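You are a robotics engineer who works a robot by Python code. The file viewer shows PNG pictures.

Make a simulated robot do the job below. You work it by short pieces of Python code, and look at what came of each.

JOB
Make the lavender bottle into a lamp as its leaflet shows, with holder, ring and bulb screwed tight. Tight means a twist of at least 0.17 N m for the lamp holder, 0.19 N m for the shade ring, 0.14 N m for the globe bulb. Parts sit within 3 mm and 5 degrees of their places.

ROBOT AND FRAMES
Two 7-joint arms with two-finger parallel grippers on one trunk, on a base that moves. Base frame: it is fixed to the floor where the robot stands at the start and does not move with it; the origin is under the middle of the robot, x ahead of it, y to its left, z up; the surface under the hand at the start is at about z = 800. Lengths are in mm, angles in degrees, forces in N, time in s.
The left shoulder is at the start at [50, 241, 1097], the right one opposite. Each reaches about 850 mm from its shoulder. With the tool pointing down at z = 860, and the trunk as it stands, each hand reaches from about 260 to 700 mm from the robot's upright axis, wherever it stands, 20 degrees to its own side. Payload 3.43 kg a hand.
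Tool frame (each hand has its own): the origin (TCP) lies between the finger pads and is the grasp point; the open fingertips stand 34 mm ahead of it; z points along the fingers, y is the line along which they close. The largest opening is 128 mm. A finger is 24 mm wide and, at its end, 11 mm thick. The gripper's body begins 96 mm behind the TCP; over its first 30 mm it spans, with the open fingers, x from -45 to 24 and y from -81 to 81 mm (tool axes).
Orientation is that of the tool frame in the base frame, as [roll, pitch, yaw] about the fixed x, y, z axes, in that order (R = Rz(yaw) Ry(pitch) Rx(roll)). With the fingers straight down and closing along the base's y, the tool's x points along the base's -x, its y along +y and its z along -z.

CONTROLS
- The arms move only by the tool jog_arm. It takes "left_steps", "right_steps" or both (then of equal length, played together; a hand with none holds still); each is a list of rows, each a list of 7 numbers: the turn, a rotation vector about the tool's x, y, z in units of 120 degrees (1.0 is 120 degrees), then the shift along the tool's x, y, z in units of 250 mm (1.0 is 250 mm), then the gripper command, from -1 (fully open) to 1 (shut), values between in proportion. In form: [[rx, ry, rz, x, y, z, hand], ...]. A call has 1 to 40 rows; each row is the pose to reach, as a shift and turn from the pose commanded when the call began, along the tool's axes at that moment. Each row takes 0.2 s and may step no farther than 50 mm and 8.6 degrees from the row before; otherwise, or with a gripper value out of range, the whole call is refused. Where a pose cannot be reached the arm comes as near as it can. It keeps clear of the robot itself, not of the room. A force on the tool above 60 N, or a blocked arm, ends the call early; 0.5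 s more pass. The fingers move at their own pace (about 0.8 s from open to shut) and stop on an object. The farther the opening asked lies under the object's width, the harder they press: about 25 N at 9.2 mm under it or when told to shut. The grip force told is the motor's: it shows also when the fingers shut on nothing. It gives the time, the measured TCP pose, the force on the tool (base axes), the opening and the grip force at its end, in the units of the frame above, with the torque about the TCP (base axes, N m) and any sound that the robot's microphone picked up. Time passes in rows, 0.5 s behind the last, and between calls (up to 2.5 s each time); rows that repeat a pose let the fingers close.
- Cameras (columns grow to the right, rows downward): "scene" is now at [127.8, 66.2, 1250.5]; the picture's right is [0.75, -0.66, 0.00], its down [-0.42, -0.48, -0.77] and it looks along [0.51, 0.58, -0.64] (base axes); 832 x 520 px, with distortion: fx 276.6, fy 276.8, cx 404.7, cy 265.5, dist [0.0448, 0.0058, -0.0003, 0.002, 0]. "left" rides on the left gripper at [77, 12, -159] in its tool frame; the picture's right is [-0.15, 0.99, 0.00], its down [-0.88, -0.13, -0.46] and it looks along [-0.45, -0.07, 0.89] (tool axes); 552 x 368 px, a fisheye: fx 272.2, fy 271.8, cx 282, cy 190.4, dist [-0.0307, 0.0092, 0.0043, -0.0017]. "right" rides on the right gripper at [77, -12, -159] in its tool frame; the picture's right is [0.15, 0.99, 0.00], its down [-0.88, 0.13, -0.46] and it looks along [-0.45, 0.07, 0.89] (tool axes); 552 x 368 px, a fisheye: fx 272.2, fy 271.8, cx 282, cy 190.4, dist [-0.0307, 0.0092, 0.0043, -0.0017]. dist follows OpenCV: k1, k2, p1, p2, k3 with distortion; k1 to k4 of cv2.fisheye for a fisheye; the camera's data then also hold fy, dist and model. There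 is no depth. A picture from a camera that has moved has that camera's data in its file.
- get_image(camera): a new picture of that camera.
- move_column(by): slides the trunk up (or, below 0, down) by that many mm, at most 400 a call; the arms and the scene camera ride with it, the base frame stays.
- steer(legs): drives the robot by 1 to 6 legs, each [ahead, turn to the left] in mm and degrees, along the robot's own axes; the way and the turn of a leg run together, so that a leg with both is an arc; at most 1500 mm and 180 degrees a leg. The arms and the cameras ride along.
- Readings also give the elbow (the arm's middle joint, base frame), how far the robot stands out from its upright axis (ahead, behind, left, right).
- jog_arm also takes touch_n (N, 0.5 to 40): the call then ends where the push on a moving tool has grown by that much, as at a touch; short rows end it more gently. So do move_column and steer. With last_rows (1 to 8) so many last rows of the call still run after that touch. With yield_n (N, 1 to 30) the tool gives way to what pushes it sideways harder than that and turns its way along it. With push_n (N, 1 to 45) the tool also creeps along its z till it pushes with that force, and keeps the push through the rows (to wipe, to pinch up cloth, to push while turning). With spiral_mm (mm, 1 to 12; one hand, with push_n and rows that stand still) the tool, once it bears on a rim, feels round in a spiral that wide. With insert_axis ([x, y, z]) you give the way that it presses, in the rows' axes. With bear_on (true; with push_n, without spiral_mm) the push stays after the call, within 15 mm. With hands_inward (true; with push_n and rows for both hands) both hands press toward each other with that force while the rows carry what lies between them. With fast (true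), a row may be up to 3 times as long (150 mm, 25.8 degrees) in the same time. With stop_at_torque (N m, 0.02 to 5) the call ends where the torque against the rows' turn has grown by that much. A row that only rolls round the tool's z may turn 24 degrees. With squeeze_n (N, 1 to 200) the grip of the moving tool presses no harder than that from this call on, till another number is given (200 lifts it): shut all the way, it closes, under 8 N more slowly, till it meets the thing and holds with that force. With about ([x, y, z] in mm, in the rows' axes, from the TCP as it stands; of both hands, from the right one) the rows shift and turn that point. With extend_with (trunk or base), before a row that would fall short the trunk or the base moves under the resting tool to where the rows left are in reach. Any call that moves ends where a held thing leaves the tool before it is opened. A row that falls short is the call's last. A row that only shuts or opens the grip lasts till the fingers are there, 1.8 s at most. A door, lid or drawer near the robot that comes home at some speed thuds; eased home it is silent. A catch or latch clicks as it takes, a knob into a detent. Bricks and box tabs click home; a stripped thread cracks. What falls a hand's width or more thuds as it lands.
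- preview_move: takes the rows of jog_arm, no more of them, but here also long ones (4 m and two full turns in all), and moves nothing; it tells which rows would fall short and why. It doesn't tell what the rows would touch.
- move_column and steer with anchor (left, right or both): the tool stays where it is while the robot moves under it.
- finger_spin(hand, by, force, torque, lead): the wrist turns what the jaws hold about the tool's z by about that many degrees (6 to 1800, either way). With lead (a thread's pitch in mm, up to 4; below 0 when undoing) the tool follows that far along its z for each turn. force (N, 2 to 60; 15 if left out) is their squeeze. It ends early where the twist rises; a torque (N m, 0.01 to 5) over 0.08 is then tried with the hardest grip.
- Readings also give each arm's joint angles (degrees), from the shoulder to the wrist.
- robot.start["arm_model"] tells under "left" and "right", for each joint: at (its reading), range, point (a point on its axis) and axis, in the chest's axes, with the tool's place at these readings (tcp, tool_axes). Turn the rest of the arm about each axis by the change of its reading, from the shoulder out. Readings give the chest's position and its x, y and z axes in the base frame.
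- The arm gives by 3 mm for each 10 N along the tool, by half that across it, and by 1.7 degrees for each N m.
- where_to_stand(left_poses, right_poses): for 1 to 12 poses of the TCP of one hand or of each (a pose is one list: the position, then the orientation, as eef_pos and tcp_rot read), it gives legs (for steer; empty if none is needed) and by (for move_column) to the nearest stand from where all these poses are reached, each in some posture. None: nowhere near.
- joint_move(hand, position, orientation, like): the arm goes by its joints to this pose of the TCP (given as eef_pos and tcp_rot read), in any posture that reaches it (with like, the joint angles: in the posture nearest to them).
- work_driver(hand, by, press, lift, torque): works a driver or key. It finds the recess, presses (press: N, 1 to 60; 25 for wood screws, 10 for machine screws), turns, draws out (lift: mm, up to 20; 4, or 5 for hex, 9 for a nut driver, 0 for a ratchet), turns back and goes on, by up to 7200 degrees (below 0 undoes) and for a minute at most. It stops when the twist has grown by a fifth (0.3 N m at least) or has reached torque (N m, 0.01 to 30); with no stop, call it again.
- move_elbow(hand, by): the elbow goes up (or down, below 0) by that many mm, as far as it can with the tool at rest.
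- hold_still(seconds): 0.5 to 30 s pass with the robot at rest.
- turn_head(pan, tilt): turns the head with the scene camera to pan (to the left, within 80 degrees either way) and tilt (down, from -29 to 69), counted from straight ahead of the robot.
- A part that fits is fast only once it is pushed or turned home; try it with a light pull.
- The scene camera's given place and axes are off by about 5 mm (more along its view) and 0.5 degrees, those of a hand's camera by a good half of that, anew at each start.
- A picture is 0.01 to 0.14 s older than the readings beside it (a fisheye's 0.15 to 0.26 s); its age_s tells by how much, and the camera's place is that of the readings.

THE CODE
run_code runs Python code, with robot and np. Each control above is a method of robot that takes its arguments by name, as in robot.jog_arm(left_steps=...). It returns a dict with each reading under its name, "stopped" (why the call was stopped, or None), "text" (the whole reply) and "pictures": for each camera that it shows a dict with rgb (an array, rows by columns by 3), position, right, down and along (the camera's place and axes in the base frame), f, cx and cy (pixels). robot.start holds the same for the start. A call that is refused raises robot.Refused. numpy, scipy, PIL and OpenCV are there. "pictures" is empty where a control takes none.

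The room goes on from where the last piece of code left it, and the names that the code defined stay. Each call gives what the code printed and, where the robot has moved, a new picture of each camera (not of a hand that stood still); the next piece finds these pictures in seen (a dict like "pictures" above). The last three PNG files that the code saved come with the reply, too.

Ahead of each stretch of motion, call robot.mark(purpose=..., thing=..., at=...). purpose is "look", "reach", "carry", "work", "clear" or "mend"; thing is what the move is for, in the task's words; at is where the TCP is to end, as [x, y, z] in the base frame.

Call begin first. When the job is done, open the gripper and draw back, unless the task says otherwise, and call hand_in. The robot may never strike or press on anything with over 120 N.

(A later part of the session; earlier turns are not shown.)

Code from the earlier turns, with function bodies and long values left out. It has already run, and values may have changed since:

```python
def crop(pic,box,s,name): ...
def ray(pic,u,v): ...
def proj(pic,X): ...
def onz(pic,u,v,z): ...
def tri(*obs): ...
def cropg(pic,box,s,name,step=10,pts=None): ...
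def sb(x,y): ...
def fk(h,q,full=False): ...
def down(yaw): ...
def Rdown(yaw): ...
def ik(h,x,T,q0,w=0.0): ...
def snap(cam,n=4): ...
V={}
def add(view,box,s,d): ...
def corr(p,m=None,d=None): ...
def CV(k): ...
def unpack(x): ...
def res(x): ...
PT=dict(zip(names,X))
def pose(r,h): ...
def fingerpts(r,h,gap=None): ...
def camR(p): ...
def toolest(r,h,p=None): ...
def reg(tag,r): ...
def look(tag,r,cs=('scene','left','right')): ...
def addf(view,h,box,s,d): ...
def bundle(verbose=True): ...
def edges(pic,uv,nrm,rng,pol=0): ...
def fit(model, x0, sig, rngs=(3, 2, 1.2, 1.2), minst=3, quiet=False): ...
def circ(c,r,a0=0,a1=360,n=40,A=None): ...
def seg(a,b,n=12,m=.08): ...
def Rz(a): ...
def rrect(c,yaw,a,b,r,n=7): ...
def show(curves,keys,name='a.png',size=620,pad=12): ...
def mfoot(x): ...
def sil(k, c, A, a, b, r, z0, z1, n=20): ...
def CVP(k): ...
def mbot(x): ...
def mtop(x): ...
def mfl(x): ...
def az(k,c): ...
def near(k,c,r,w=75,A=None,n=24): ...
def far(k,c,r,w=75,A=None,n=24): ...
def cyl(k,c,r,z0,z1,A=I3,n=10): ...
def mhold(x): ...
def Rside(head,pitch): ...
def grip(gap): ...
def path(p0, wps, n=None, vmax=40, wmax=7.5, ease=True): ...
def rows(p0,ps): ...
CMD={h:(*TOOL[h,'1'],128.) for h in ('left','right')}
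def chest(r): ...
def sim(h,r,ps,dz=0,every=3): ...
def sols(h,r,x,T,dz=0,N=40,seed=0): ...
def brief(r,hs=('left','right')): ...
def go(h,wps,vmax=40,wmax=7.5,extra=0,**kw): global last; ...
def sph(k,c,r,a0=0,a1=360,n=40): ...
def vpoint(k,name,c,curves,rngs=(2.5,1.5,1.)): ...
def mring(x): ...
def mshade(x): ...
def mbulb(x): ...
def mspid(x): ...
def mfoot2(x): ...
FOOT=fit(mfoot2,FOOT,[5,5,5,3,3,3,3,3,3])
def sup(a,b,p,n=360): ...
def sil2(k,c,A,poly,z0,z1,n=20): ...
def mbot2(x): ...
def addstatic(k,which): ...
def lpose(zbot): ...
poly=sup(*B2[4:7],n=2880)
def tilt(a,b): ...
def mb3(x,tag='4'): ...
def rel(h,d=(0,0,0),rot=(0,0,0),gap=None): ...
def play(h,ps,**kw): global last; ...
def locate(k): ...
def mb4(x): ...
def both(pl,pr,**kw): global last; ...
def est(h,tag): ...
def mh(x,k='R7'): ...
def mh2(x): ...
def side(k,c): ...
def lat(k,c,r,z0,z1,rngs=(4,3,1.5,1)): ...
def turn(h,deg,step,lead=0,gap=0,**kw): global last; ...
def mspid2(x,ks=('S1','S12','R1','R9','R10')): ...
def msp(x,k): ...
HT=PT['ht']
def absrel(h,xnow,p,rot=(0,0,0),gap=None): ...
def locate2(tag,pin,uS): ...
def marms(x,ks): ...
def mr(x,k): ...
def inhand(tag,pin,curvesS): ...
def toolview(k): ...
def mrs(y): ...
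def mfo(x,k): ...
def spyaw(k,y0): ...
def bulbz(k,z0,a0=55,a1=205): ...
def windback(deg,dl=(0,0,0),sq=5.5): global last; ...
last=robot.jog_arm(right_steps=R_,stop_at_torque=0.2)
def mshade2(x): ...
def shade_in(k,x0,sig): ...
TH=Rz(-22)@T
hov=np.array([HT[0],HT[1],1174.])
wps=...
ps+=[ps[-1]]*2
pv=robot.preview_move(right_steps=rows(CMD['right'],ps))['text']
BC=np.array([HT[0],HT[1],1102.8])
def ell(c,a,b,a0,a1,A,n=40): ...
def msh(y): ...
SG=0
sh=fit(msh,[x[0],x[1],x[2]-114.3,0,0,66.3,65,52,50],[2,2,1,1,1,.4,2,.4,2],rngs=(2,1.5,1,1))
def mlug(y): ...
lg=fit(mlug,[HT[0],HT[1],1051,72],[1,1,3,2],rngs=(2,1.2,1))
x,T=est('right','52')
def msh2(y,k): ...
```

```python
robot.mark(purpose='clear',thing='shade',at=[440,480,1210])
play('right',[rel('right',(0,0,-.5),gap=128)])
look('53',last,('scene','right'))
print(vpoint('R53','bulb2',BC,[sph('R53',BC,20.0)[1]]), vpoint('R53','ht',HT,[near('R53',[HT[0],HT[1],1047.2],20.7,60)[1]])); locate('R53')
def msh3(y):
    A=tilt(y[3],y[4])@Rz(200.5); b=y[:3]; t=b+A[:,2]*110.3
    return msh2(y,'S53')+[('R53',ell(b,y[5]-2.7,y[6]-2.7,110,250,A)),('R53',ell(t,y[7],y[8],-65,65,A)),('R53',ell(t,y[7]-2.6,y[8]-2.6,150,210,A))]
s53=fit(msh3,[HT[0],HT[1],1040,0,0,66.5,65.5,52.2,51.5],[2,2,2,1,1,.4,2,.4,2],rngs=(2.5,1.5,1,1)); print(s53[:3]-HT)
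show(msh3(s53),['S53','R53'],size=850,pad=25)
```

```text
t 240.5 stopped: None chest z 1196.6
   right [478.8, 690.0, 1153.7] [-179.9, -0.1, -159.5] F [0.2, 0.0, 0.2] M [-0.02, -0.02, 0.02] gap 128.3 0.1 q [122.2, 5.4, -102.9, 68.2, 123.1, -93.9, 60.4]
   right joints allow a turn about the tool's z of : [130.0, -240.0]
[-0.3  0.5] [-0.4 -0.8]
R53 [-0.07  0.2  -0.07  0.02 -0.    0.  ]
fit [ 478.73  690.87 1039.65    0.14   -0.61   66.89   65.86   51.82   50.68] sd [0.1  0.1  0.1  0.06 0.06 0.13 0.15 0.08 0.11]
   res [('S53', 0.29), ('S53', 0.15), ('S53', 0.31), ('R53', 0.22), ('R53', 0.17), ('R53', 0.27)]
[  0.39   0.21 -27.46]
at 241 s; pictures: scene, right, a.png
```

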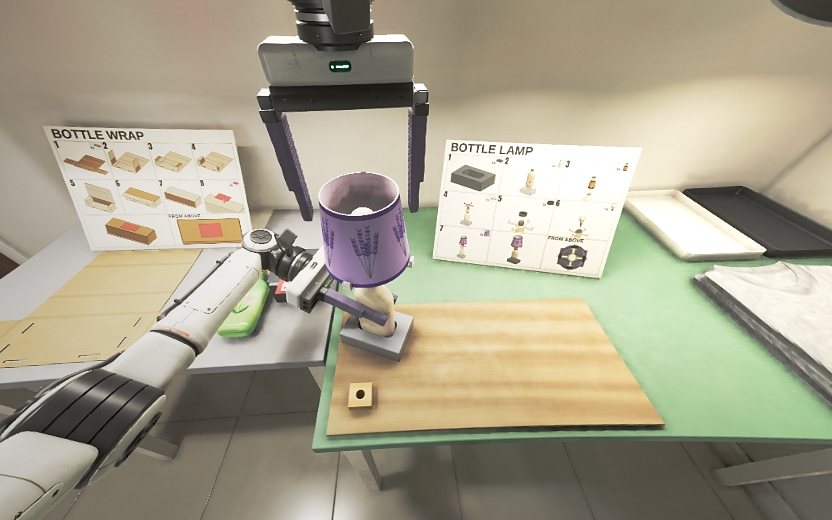

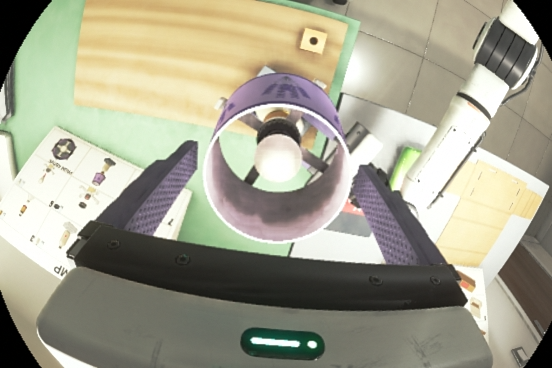

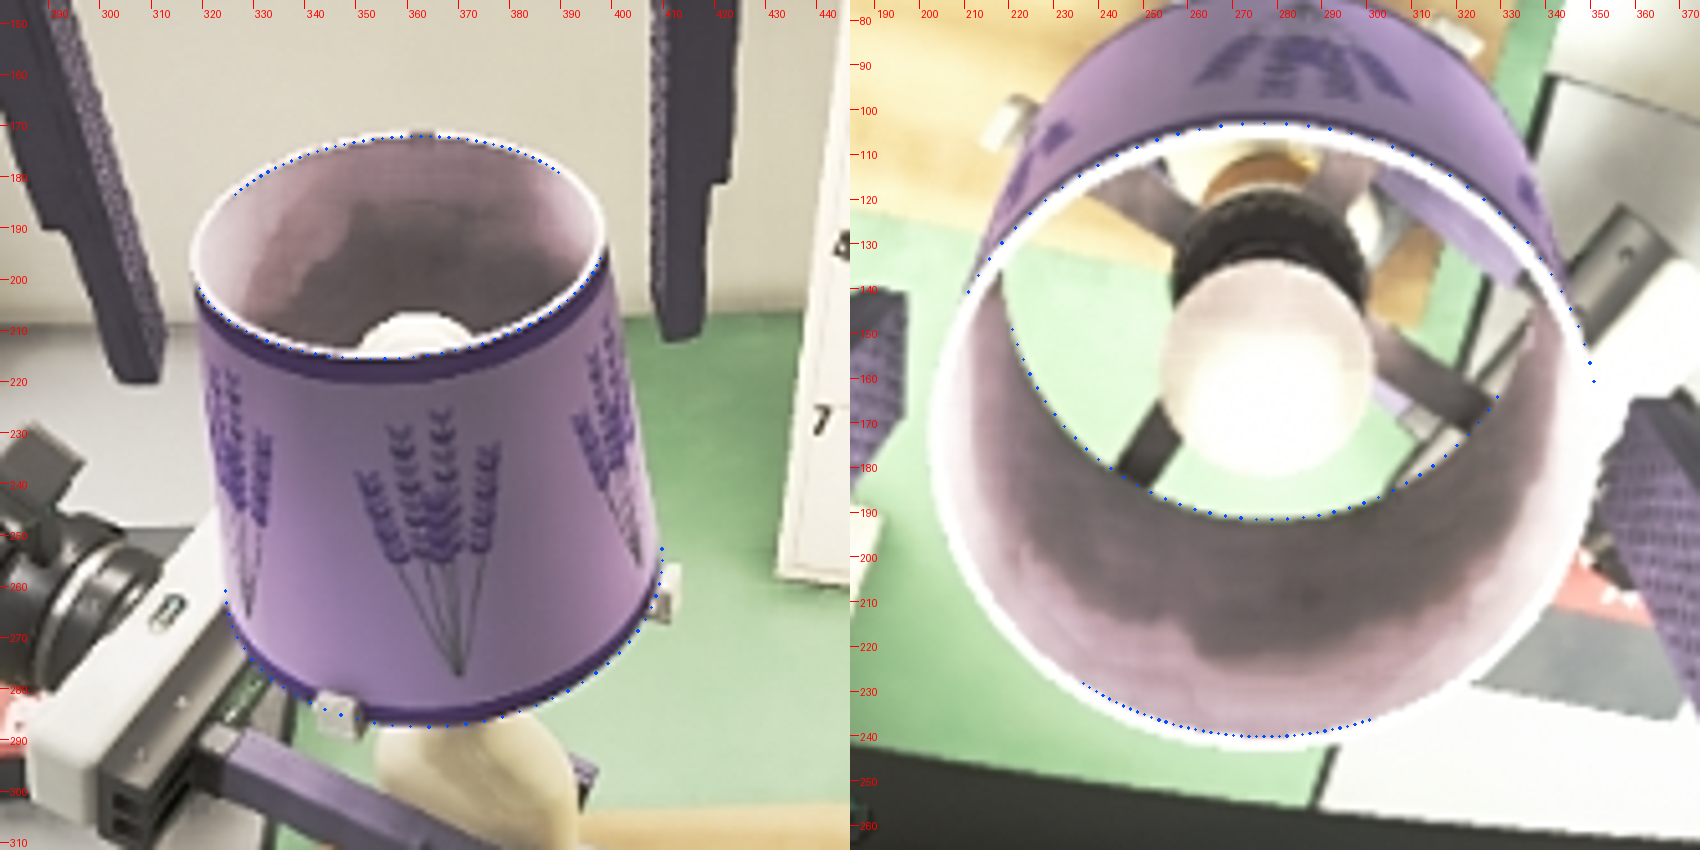

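```python
x,T=est('right','53'); CMD['right']=(x,CMD['right'][1],128); T=CMD['right'][1]
pr=path(CMD['right'],[(x+[0,0,52],T,128),(np.array([470,640,1222.]),T,128),(np.array([440,430,1200.]),T,128)],vmax=32)
pl=[rel('left',gap=g) for g in (20,30,36,41,46)]
pv=robot.preview_move(right_steps=rows(CMD['right'],pr))['text']; print(pv)
if 'short' not in pv:
    both(pl,pr); look('54',last)
    s54=fit(lambda y:msh2(y,'S54'),s53,[3,3,.2,1,1,.01,.01,.01,.01],rngs=(3,2,1,1),quiet=True); s53b=fit(lambda y:msh2(y,'S53'),s53,[3,3,.2,1,1,.01,.01,.01,.01],rngs=(3,2,1,1),quiet=True); print(s54-s53b)
    cropg(V['S54'],(285,160,445,370),5,'a.png')
```

```text
every row is in reach
t 243.2 stopped: None chest z 1196.8
   left [477.2, 691.0, 915.2] [180.0, -73.2, -96.9] F [-0.4, 0.6, 0.0] M [0.02, -0.01, -0.02] gap 46.6 0.0 q [50.3, 10.8, -39.4, 47.3, 108.3, -97.3, 85.1]
   right [441.5, 429.2, 1200.3] [179.9, 0.2, -159.2] F [0.1, 0.0, -0.6] M [-0.02, -0.01, -0.02] gap 128.3 0.1 q [136.8, 51.7, -100.3, 109.8, 126.4, -105.0, 60.6]
   left joints allow a turn about the tool's z of : [250.0, -90.0]
   right joints allow a turn about the tool's z of : [130.0, -240.0]
[-0.93 -0.28  0.6  -0.04 -0.04 -0.    0.    0.    0.  ]
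at 243 s; pictures: scene, right, left, a.png
```

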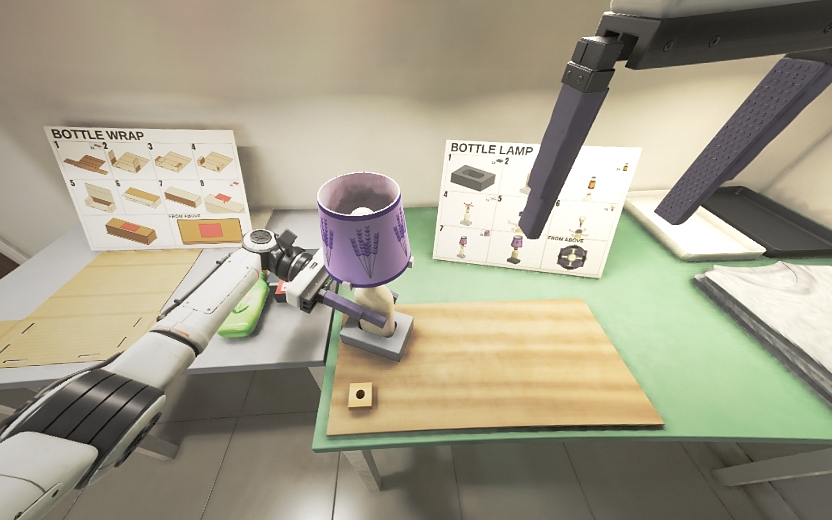

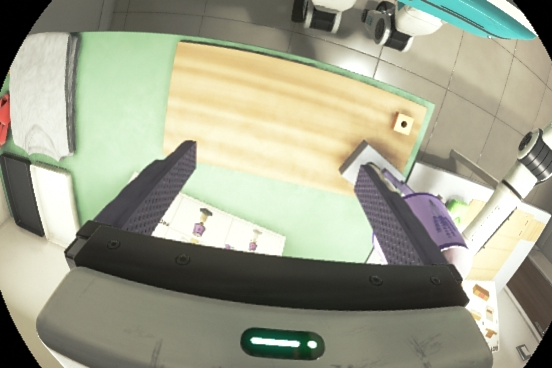

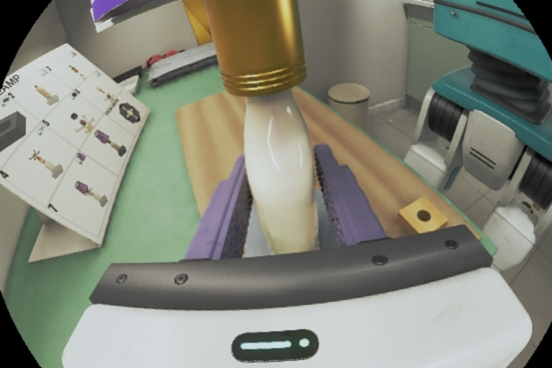

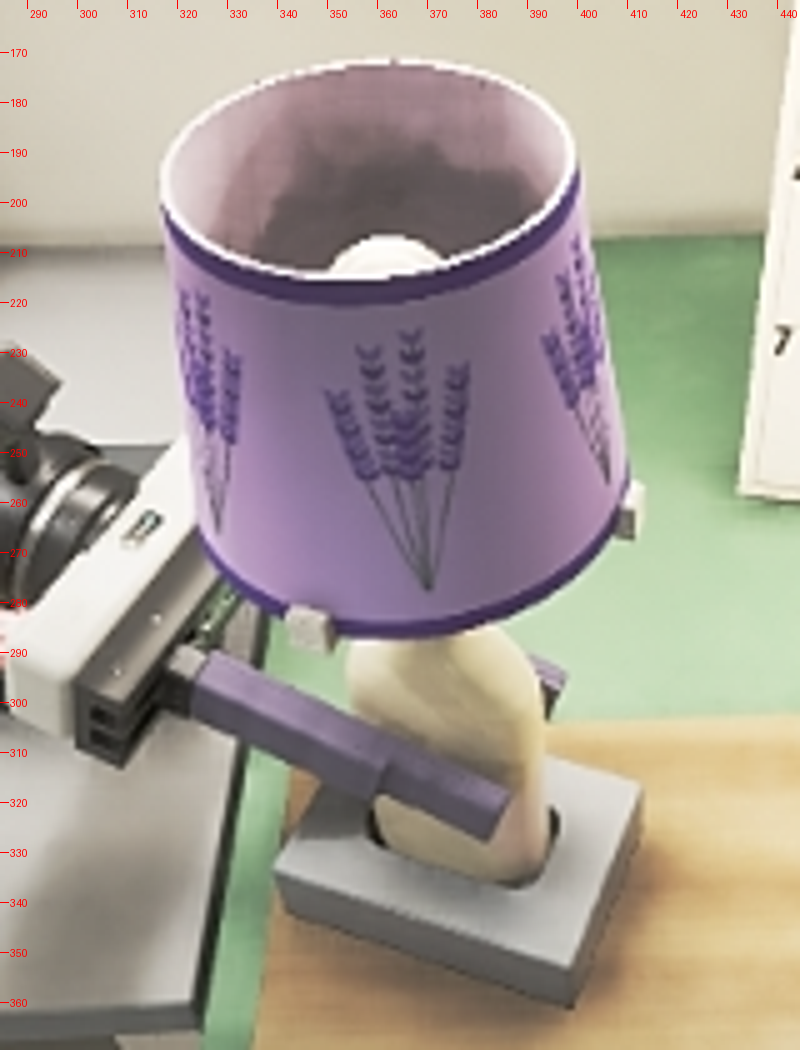

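```python
x,T=est('left','54'); CMD['left']=(x,T,46)
wps=[(x-T[:,2]*40,Rz(4)@T,85),(x-T[:,2]*90+[-6,0,0],Rz(14)@T,128),(np.array([440,875,985.]),Rz(27)@T,128)]
ps=path(CMD['left'],wps,vmax=25,wmax=5); ps+=[ps[-1]]
pv=robot.preview_move(left_steps=rows(CMD['left'],ps))['text']; print(pv)
if 'short' not in pv:
    robot.mark(purpose='clear',thing='lavender bottle',at=[440,875,985])
    play('left',ps); look('55',last)
    s55=fit(lambda y:msh2(y,'S55'),s53,[3,3,.2,1,1,.01,.01,.01,.01],rngs=(3,2,1,1),quiet=True); print(s55-s54)
    print('foot',fit(lambda y:mfo(y,'S55'),FOOT[:4],[2,2,.01,3],quiet=True))
    def mb5(y):
        A=tilt(y[2],y[3])@Rz(83.2); c=np.array([y[0],y[1],818.])+180*A[:,2]
        return sil2('S55',c,A,poly,-155,-75)+sil2('L55',c,A,poly,-155,-70)
    b5=fit(mb5,[478.4,690.8,0,0],[2,2,1,1])
    cropg(V['S55'],(285,160,445,370),5,'a.png')
```

```text
every row is in reach
t 245.7 stopped: None chest z 1196.7
   left [440.0, 876.0, 986.8] [-179.3, -72.8, -70.8] F [-0.8, 0.3, -0.3] M [0.0, -0.02, 0.03] gap 128.0 0.0 q [37.6, 38.9, -22.3, 73.9, 116.9, -88.2, 101.9]
   left joints allow a turn about the tool's z of : [270.0, -80.0]
[ 0.03 -0.09 -0.01 -0.   -0.07 -0.    0.    0.   -0.  ]
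foot [478.45 691.43 841.02  83.17]
fit [478.15 690.84  -0.61  -0.05] sd [0.34 0.53 0.44 0.27]
   res [('S55', 0.41), ('S55', 0.65), ('L55', 0.24), ('L55', 0.55)]
at 246 s; pictures: scene, left, a.png
```

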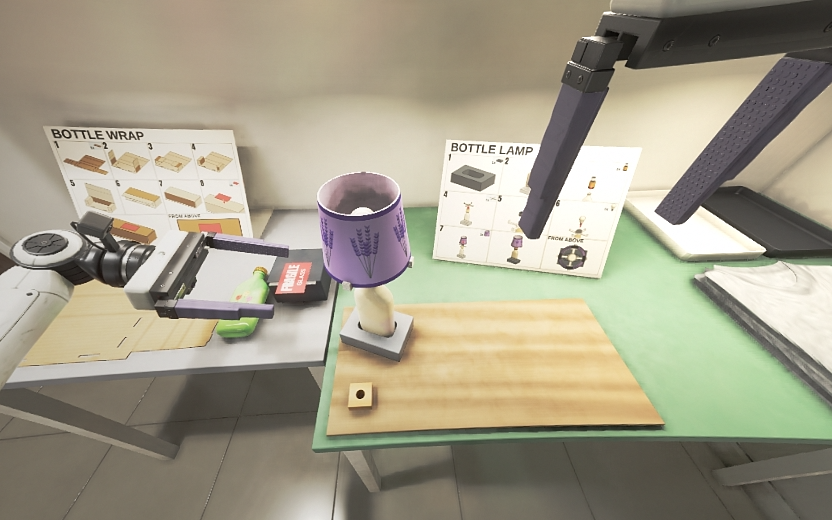

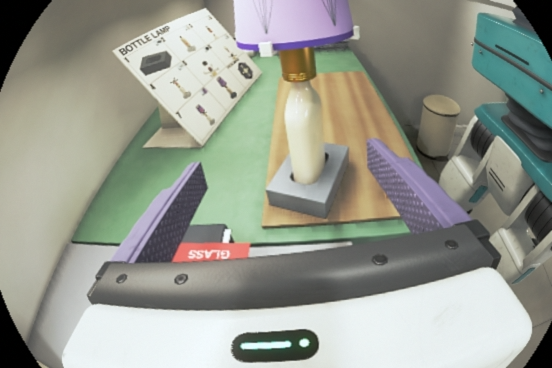

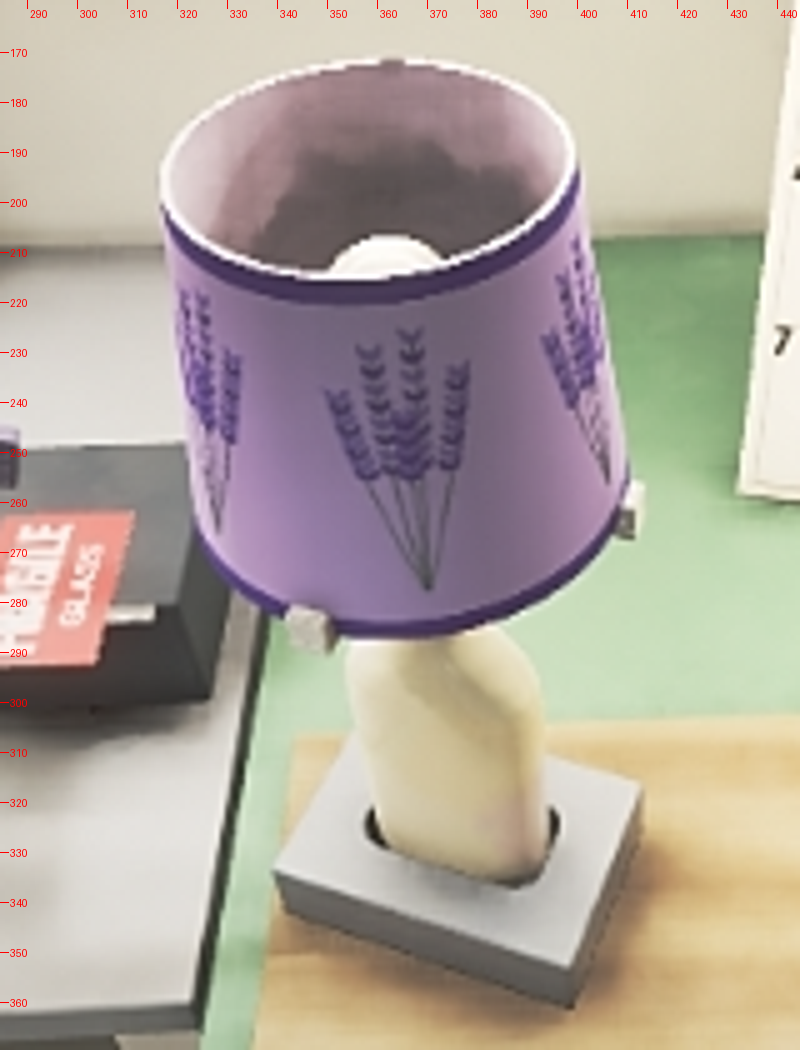

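Request:
hand_in()

```text
Handed in.
```

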